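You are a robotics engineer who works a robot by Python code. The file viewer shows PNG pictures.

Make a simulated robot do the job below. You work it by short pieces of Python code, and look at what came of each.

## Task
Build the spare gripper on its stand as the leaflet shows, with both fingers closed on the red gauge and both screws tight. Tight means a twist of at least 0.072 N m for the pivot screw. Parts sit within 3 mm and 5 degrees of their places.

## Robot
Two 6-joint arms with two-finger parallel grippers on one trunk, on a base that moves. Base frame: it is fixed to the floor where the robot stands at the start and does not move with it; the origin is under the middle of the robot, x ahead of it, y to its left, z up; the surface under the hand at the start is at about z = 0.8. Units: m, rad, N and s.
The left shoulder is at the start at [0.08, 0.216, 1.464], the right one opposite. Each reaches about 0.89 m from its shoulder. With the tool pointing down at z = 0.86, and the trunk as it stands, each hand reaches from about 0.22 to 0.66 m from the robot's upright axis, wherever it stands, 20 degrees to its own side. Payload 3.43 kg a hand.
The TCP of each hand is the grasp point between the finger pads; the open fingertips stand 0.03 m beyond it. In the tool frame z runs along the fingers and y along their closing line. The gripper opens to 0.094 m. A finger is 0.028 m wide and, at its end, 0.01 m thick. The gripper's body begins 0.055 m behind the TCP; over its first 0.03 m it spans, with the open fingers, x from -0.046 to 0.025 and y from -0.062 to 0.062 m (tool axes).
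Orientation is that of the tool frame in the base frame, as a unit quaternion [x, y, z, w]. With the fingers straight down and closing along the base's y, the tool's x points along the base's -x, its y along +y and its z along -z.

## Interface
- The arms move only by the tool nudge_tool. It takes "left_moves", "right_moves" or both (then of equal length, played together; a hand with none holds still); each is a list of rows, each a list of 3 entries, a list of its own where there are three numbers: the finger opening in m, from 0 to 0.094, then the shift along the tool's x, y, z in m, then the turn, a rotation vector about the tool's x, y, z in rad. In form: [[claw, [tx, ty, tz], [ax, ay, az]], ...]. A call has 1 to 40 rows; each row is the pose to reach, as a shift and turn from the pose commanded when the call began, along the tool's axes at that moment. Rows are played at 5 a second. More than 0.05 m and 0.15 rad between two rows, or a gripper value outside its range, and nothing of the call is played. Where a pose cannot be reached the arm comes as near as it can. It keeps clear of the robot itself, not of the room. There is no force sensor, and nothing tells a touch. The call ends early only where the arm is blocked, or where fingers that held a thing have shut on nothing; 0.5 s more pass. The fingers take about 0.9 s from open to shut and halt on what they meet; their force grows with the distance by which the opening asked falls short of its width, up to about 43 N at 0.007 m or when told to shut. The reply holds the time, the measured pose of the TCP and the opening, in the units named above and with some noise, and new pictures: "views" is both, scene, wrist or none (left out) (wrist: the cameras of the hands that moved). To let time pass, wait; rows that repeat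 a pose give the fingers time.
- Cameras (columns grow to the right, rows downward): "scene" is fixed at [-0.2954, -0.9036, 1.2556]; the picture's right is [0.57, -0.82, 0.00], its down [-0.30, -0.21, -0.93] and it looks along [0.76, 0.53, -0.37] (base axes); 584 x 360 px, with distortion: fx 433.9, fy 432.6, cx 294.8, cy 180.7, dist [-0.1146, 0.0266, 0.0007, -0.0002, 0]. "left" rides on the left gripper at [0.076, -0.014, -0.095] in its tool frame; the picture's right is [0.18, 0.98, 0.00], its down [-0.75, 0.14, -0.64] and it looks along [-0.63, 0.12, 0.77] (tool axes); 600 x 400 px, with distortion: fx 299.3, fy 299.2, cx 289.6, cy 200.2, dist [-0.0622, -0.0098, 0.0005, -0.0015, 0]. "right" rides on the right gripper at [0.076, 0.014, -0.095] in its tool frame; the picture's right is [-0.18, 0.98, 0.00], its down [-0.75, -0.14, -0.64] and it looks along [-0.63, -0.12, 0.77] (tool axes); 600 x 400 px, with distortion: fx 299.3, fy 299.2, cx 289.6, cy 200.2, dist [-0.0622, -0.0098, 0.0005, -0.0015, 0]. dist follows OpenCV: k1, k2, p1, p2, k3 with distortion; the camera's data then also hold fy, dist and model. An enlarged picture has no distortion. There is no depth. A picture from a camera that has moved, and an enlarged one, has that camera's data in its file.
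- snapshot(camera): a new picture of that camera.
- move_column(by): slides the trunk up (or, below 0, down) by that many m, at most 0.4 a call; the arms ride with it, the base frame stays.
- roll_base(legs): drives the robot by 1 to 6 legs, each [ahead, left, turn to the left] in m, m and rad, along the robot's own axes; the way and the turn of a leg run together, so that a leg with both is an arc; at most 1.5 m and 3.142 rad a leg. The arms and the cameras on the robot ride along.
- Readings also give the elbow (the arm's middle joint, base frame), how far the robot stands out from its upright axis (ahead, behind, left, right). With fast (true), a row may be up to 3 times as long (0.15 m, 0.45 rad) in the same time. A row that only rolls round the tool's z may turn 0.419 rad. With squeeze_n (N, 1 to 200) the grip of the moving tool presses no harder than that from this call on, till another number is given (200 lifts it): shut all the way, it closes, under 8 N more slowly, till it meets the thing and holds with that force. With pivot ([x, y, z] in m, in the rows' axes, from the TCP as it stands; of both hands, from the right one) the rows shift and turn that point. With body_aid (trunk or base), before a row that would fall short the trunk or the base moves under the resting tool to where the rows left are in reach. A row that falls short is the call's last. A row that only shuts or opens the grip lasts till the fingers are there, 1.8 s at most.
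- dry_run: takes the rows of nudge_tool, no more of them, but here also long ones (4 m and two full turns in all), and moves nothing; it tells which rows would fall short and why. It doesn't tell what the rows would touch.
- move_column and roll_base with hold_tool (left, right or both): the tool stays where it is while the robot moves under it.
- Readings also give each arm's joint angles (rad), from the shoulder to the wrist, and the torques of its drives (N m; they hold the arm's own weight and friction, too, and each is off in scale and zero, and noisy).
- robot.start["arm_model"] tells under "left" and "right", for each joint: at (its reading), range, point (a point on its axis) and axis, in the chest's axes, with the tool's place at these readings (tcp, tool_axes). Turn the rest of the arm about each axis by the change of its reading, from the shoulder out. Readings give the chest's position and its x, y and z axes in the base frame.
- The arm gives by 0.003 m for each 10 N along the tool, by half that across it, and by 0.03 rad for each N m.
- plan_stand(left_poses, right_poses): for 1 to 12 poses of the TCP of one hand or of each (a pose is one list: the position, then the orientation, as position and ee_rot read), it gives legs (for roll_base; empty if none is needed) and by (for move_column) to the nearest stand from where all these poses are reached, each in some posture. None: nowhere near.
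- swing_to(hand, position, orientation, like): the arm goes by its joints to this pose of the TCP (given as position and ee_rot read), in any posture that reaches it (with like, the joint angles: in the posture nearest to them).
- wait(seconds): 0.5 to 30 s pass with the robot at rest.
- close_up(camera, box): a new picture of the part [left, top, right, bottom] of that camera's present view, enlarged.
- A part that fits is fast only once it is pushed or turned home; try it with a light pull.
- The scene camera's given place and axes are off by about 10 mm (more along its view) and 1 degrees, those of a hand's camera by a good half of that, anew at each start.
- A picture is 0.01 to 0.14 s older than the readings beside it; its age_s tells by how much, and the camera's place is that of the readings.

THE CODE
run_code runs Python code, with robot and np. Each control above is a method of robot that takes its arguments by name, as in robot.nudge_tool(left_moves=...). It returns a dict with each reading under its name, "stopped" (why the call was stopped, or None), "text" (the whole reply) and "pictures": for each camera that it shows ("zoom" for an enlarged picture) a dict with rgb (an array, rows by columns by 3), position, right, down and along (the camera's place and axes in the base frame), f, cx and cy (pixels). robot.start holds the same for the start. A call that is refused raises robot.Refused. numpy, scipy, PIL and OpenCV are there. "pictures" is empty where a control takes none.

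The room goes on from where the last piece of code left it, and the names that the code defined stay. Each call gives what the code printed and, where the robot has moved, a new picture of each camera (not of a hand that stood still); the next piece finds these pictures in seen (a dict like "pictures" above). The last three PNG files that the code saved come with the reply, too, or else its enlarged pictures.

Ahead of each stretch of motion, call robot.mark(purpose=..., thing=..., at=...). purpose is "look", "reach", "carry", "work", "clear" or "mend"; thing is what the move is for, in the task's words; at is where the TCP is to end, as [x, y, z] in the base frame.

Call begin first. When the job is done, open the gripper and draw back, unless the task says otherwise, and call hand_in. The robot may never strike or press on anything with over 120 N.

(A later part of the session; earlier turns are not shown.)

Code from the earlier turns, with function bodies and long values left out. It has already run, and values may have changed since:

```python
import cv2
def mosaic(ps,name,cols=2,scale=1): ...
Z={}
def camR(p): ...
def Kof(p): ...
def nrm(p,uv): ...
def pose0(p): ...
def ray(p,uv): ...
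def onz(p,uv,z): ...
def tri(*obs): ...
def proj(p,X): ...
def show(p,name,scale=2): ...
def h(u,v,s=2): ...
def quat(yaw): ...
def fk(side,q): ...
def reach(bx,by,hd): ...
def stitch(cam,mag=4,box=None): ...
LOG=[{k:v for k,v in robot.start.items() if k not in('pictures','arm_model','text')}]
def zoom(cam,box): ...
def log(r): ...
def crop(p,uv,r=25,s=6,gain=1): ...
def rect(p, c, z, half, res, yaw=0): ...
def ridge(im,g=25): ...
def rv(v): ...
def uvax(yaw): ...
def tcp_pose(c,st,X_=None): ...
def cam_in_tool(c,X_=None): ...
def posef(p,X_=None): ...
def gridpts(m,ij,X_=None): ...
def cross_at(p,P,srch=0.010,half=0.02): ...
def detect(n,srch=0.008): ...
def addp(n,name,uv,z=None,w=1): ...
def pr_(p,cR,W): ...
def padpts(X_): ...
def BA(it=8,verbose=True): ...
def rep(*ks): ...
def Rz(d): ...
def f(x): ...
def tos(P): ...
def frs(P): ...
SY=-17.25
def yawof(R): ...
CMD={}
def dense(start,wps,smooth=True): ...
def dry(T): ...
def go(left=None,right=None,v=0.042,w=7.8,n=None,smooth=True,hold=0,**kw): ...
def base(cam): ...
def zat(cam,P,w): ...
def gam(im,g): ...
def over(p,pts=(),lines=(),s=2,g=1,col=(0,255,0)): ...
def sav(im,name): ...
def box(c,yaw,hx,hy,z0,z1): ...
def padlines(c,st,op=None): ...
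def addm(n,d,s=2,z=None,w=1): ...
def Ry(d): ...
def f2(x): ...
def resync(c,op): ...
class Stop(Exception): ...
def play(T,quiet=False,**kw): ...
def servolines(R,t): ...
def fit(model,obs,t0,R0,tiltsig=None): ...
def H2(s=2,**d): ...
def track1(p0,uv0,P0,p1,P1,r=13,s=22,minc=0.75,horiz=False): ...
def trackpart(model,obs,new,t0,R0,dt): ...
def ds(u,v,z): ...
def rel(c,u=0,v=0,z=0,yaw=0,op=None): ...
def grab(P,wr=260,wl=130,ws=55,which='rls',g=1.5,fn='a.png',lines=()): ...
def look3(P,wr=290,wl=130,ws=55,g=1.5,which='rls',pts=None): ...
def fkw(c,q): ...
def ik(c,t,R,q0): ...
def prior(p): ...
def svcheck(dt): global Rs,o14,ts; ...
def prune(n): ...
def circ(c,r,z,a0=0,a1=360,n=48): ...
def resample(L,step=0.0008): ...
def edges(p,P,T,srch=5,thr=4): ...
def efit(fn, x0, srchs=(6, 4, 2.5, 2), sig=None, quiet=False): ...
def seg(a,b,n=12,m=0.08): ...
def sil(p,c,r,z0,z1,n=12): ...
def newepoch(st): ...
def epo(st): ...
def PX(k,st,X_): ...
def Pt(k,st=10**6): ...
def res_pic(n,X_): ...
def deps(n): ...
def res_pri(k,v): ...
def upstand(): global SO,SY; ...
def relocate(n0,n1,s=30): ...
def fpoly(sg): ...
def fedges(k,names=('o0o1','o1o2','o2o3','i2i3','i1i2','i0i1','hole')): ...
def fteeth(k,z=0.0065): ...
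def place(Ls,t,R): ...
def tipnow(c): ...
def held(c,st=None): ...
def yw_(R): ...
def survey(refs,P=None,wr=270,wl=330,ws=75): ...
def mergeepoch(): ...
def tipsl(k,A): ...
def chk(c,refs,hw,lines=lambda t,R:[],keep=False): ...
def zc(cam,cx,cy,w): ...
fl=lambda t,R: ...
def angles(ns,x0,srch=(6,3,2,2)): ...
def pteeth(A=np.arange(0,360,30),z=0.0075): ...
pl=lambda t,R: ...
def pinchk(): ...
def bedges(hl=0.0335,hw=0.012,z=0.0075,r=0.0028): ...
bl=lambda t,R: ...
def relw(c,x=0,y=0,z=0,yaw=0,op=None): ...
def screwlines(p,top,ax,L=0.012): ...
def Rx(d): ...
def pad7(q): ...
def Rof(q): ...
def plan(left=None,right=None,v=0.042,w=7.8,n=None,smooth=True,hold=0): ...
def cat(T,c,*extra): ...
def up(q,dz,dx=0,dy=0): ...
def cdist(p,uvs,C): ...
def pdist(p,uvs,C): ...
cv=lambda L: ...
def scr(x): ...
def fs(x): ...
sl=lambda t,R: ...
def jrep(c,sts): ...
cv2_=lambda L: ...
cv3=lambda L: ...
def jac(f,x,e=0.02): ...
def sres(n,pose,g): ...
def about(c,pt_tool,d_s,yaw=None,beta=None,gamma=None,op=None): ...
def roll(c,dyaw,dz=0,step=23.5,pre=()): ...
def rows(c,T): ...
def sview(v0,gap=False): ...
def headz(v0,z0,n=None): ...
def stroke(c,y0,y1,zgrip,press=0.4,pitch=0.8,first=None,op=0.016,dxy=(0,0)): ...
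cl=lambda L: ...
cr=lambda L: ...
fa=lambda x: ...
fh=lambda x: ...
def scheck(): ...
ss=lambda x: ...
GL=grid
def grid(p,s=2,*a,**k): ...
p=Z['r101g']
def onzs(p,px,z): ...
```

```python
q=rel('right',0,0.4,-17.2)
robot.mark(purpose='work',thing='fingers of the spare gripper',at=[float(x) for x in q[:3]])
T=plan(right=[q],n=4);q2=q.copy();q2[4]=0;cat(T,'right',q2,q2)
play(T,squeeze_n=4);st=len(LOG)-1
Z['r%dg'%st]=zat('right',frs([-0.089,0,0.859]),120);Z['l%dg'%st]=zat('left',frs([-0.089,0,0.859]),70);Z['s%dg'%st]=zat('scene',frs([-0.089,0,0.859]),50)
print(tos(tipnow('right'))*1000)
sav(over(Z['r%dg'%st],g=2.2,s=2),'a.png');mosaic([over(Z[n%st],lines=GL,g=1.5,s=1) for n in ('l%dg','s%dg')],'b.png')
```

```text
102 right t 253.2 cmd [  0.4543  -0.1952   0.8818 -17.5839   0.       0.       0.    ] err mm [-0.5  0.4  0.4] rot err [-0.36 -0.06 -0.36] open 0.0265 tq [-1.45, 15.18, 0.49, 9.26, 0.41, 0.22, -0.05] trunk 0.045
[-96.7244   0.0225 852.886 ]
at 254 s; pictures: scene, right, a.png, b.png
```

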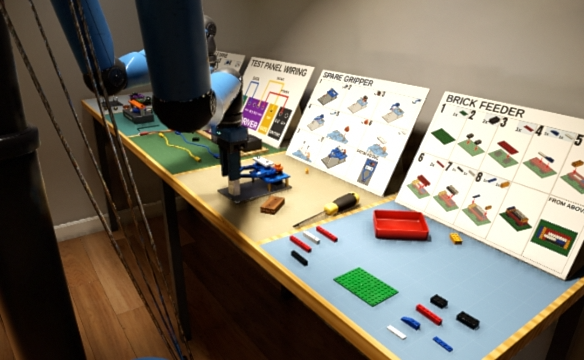

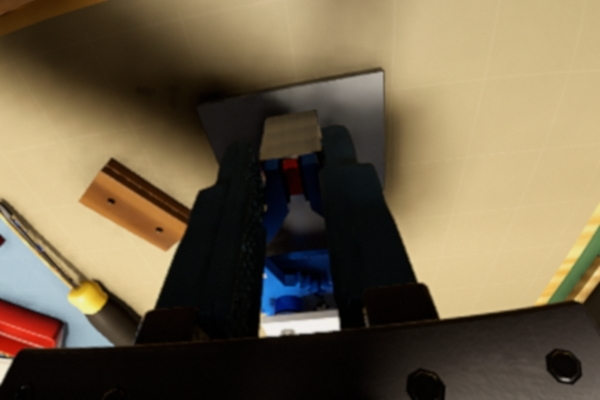

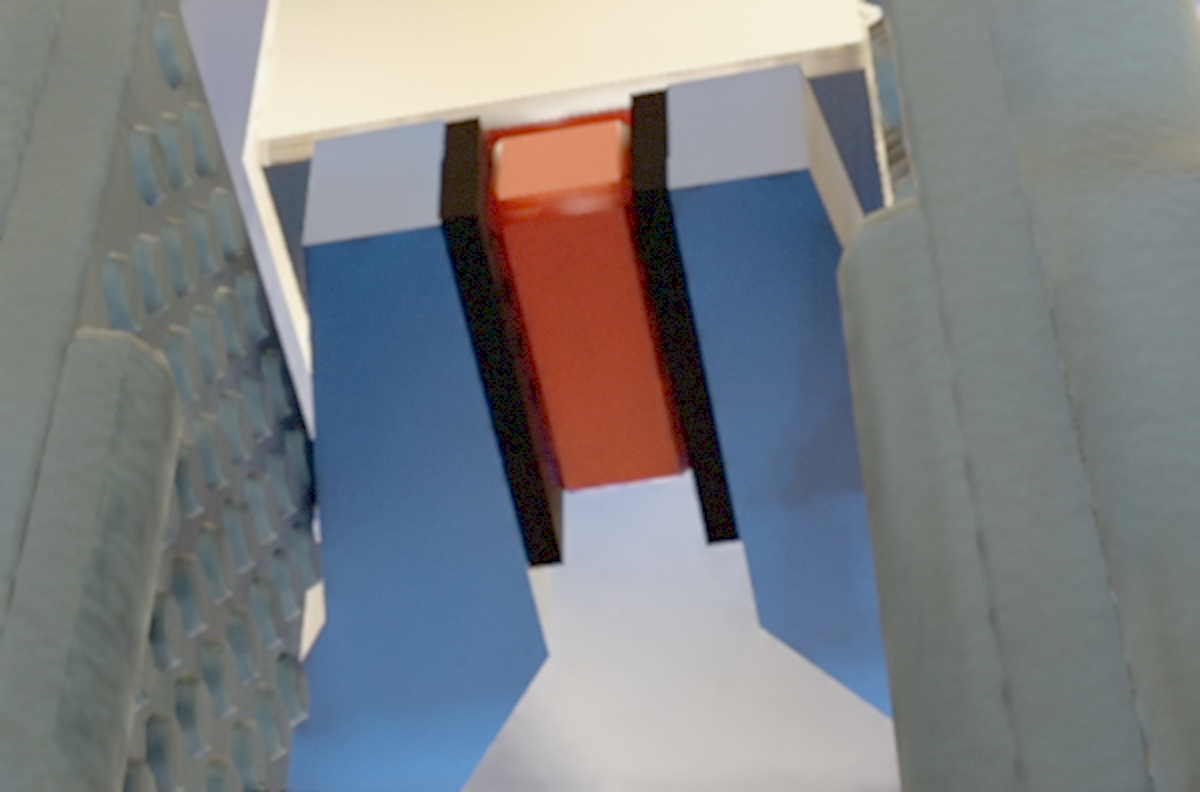

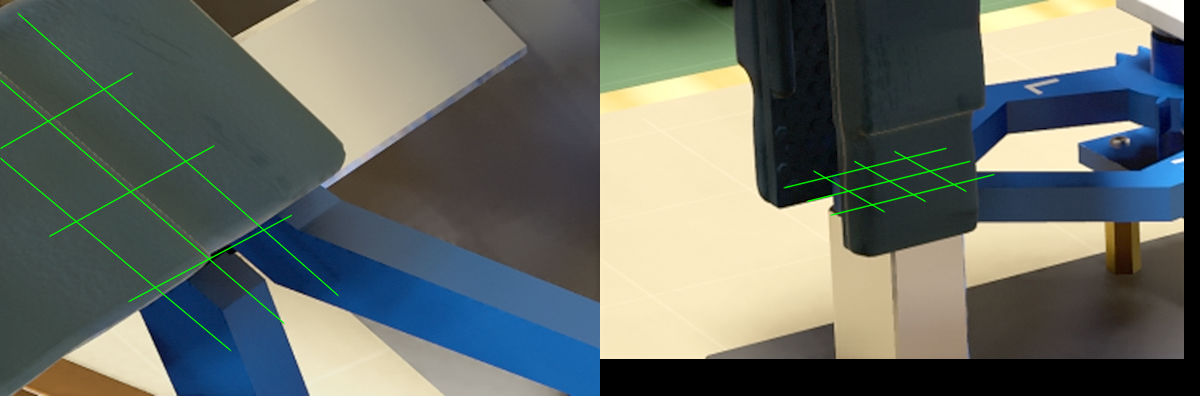

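```python
p=Z['r102g']
for n,px,z in (('Rpad far',(561,563),.859),('Lpad far',(708,545),.859),('Rpad near',(478,217),.859),('Lpad near',(632,195),.859),('R in',(443,225),.859),('L in',(669,190),.859),('g R',(493,150),.852),('g L',(628,130),.852)):
    print(n,(tos(onz(p,np.array(px)/2,z))*1000).round(1))
q=CMD['right'].copy();q[4]=0.044
E=np.r_[frs([-0.105,-0.045,0.99]),SY+8,0.06,0,0]
robot.mark(purpose='clear',thing='fingers of the spare gripper',at=[float(x) for x in E[:3]])
sv=CMD['right'].copy();CMD['right']=q.copy()
w1=q.copy();w1[2]+=0.03;w1[4]=0.06
T=plan(right=[w1,E],v=0.03);CMD['right']=sv
T['right'][:,4]=0.06
T['right']=np.vstack([q,T['right']]);print(np.c_[[tos(a[:3])*1000 for a in T['right']],T['right'][:,3],T['right'][:,4]*1000].round(1));print(dry(T))
play(T);st=len(LOG)-1
Z['r%dg'%st]=zat('right',frs([-0.089,0,0.859]),70);Z['l%dg'%st]=zat('left',frs([-0.089,0,0.859]),70);Z['s%dg'%st]=zat('scene',frs([-0.089,0,0.859]),50)
Z['r%dw'%st]=zat('right',frs([-0.0,0,0.865]),160);Z['l%dw'%st]=zat('left',frs([0.005,0.0,0.865]),130);Z['s%dw'%st]=zat('scene',frs([0.010,-0.005,0.858]),50)
mosaic([over(Z[n%st],g=1.5,s=1) for n in ('r%dg','l%dg')],'a.png');mosaic([over(Z[n%st],g=1.5,s=1) for n in ('r%dw','l%dw','s%dw','s%dg')],'b.png')
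```

```text
Rpad far [-80.1  -3.4 859. ]
Lpad far [-79.9   3.2 859. ]
Rpad near [-98.9  -3.1 859. ]
Lpad near [-98.8   3.2 859. ]
R in [-98.8  -4.6 859. ]
L in [-98.7   4.7 859. ]
g R [-97.6  -3.  852. ]
g L [-97.5   2.9 852. ]
[[ -96.     0.4  881.8  -17.6   44. ]
 [ -96.     0.4  887.7  -17.6   60. ]
 [ -96.2   -0.7  903.3  -17.4   60. ]
 [ -98.    -9.5  927.1  -15.8   60. ]
 [-100.4  -21.6  949.4  -13.7   60. ]
 [-102.9  -34.2  971.4  -11.5   60. ]
 [-104.4  -42.1  984.9  -10.1   60. ]
 [-105.   -45.   990.    -9.6   60. ]]
every row is in reach
103 right t 257.2 cmd [ 0.432  -0.2358  0.99   -9.5839  0.06    0.      0.    ] err mm [ 0.2 -0.3  1.5] rot err [0.   0.   0.18] open 0.0598 tq [-0.72, 11.5, -0.03, 8.1, 0.0, -0.03, -0.01] trunk 0.045
at 257 s; pictures: scene, right, a.png, b.png
```

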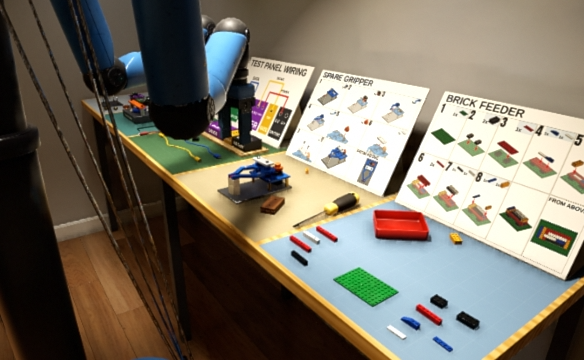

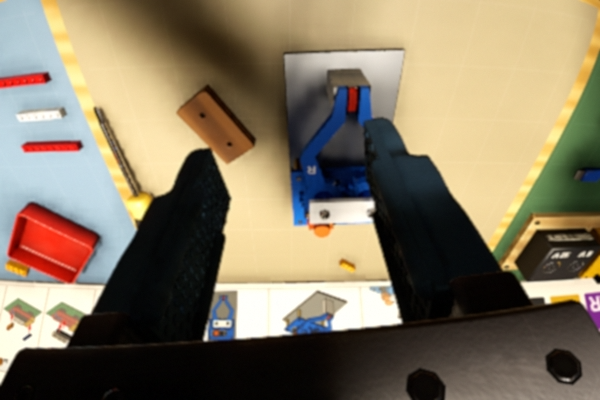

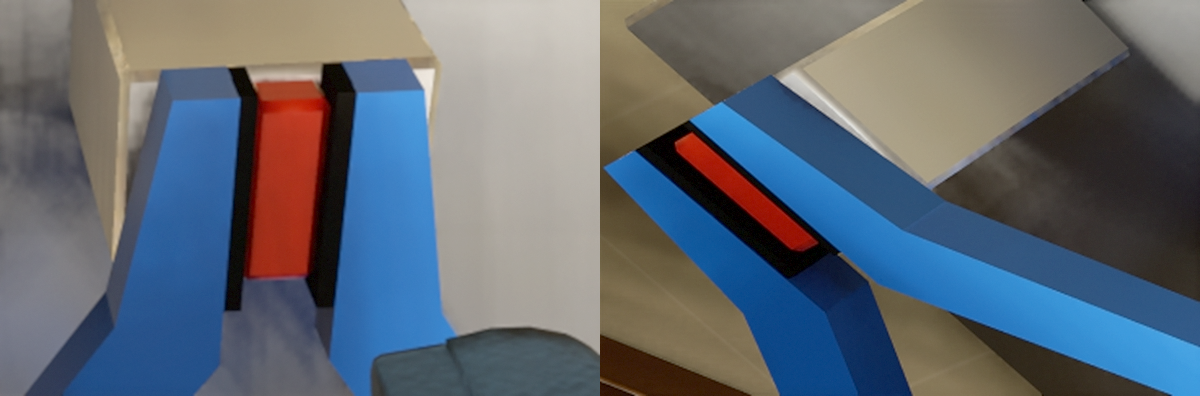

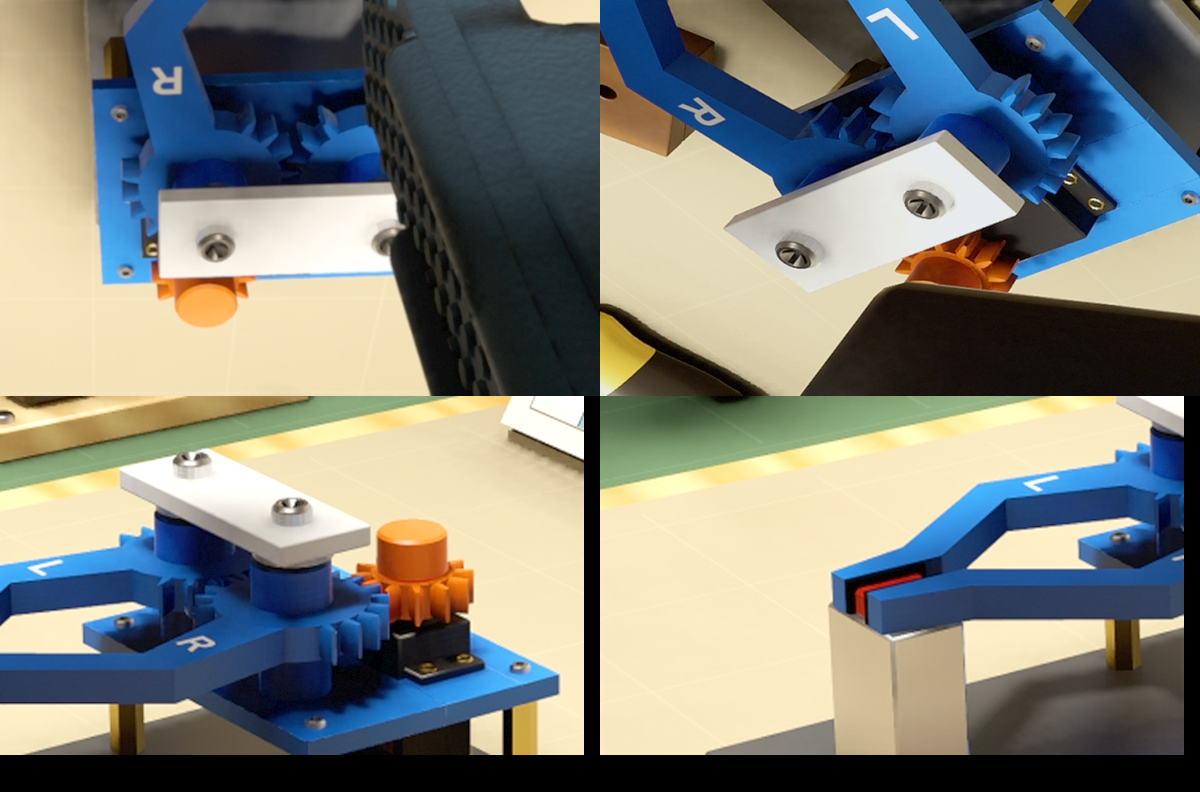

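```python
p=Z['r103g']
for n,px,z in (('Rpad far',(241,310),.859),('Lpad far',(317,307),.859),('R in',(240,98),.859),('L in',(356,92),.859)):
    print(n,(tos(onz(p,np.array(px),z))*1000).round(1))
ims=[]
for v0 in (20,-20):
    n='lf%d'%v0;Z[n]=zat('left',frs([0,v0/1e3,0.882]),60);headz(v0,882,n);ims.append(over(Z[n],g=1.6,s=1))
mosaic(ims,'a.png')
def rect(p,v0,z=0.8815,R=6,N=300,g=2):
    a=np.linspace(R,-R,N)/1e3;U,V=np.meshgrid(a,a,indexing='ij');o=frs([0,v0/1e3,z]);eu=frs([1,v0/1e3,z])-o;ev=frs([0,1+v0/1e3,z])-o
    q=proj(p,o+U.reshape(-1,1)*eu+V.reshape(-1,1)*ev).astype(np.float32).reshape(N,N,2);return cv2.remap(gam(p['rgb'],g),q[...,0],q[...,1],cv2.INTER_CUBIC)
Z['rf']=zat('right',frs([0,-0.02,0.882]),50)
sav(np.vstack([np.hstack([rect(Z['r97z'],-20),rect(Z['rf'],-20),rect(Z['lf-20'],-20)]),np.hstack([rect(Z['r100z'],20),rect(Z['r99z'],20),rect(Z['lf20'],20)])]),'b.png')
s0=robot.start['pictures']['scene']['rgb'];s1=robot.snapshot(camera='scene')['pictures']['scene']['rgb']
sav(cv2.resize(np.vstack([s0[60:],s1[60:]]),None,fx=2,fy=2,interpolation=cv2.INTER_CUBIC),'c.png')
```

```text
Rpad far [-79.2  -4.  859. ]
Lpad far [-79.1   2.8 859. ]
R in [-98.2  -5.6 859. ]
L in [-98.2   4.2 859. ]
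head top z 882.25 du 0.3 score 10
head top z 882.30 du 0.3 score 12
at 257 s; pictures: a.png, b.png, c.png
```

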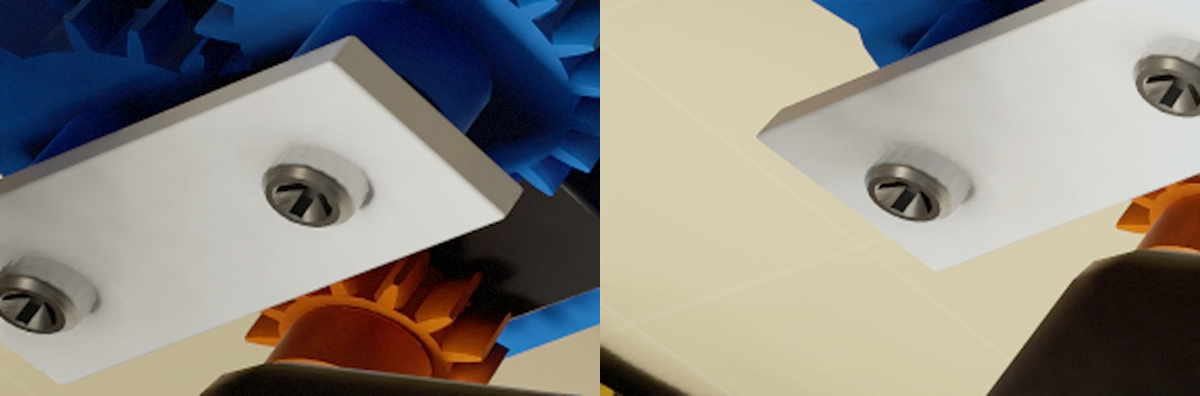

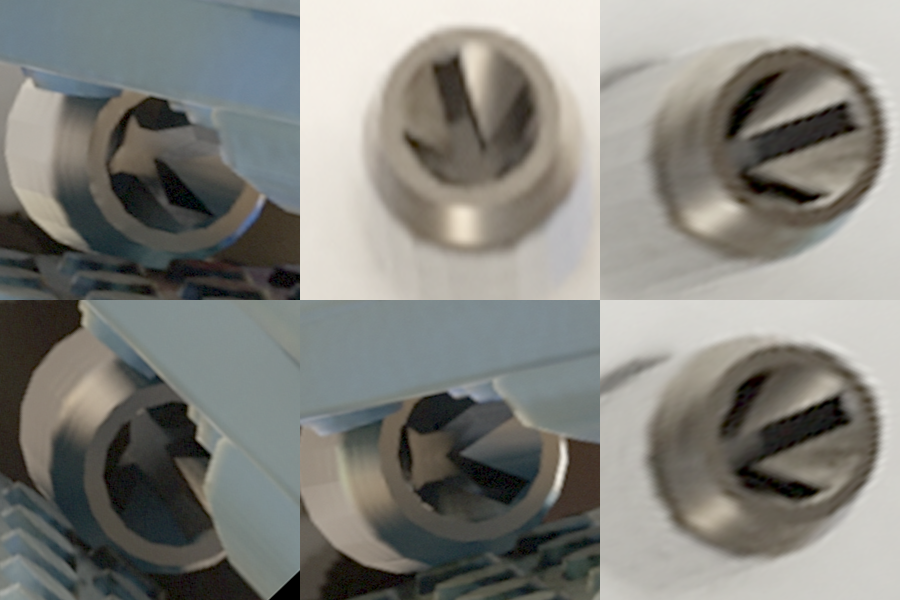

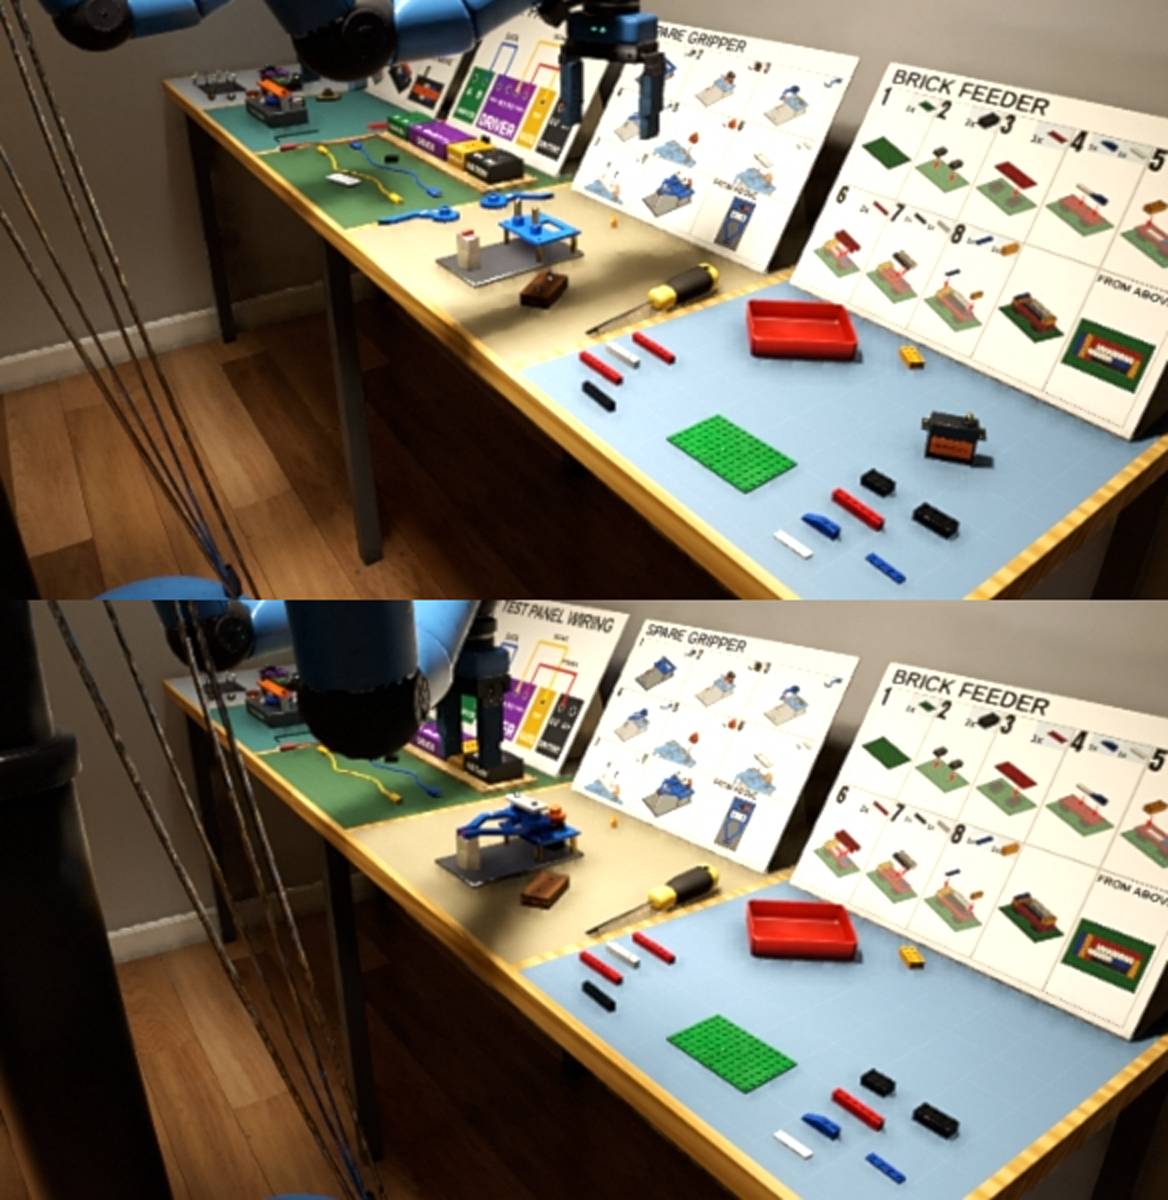

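Request:
hand_in()

```text
Handed in.
```

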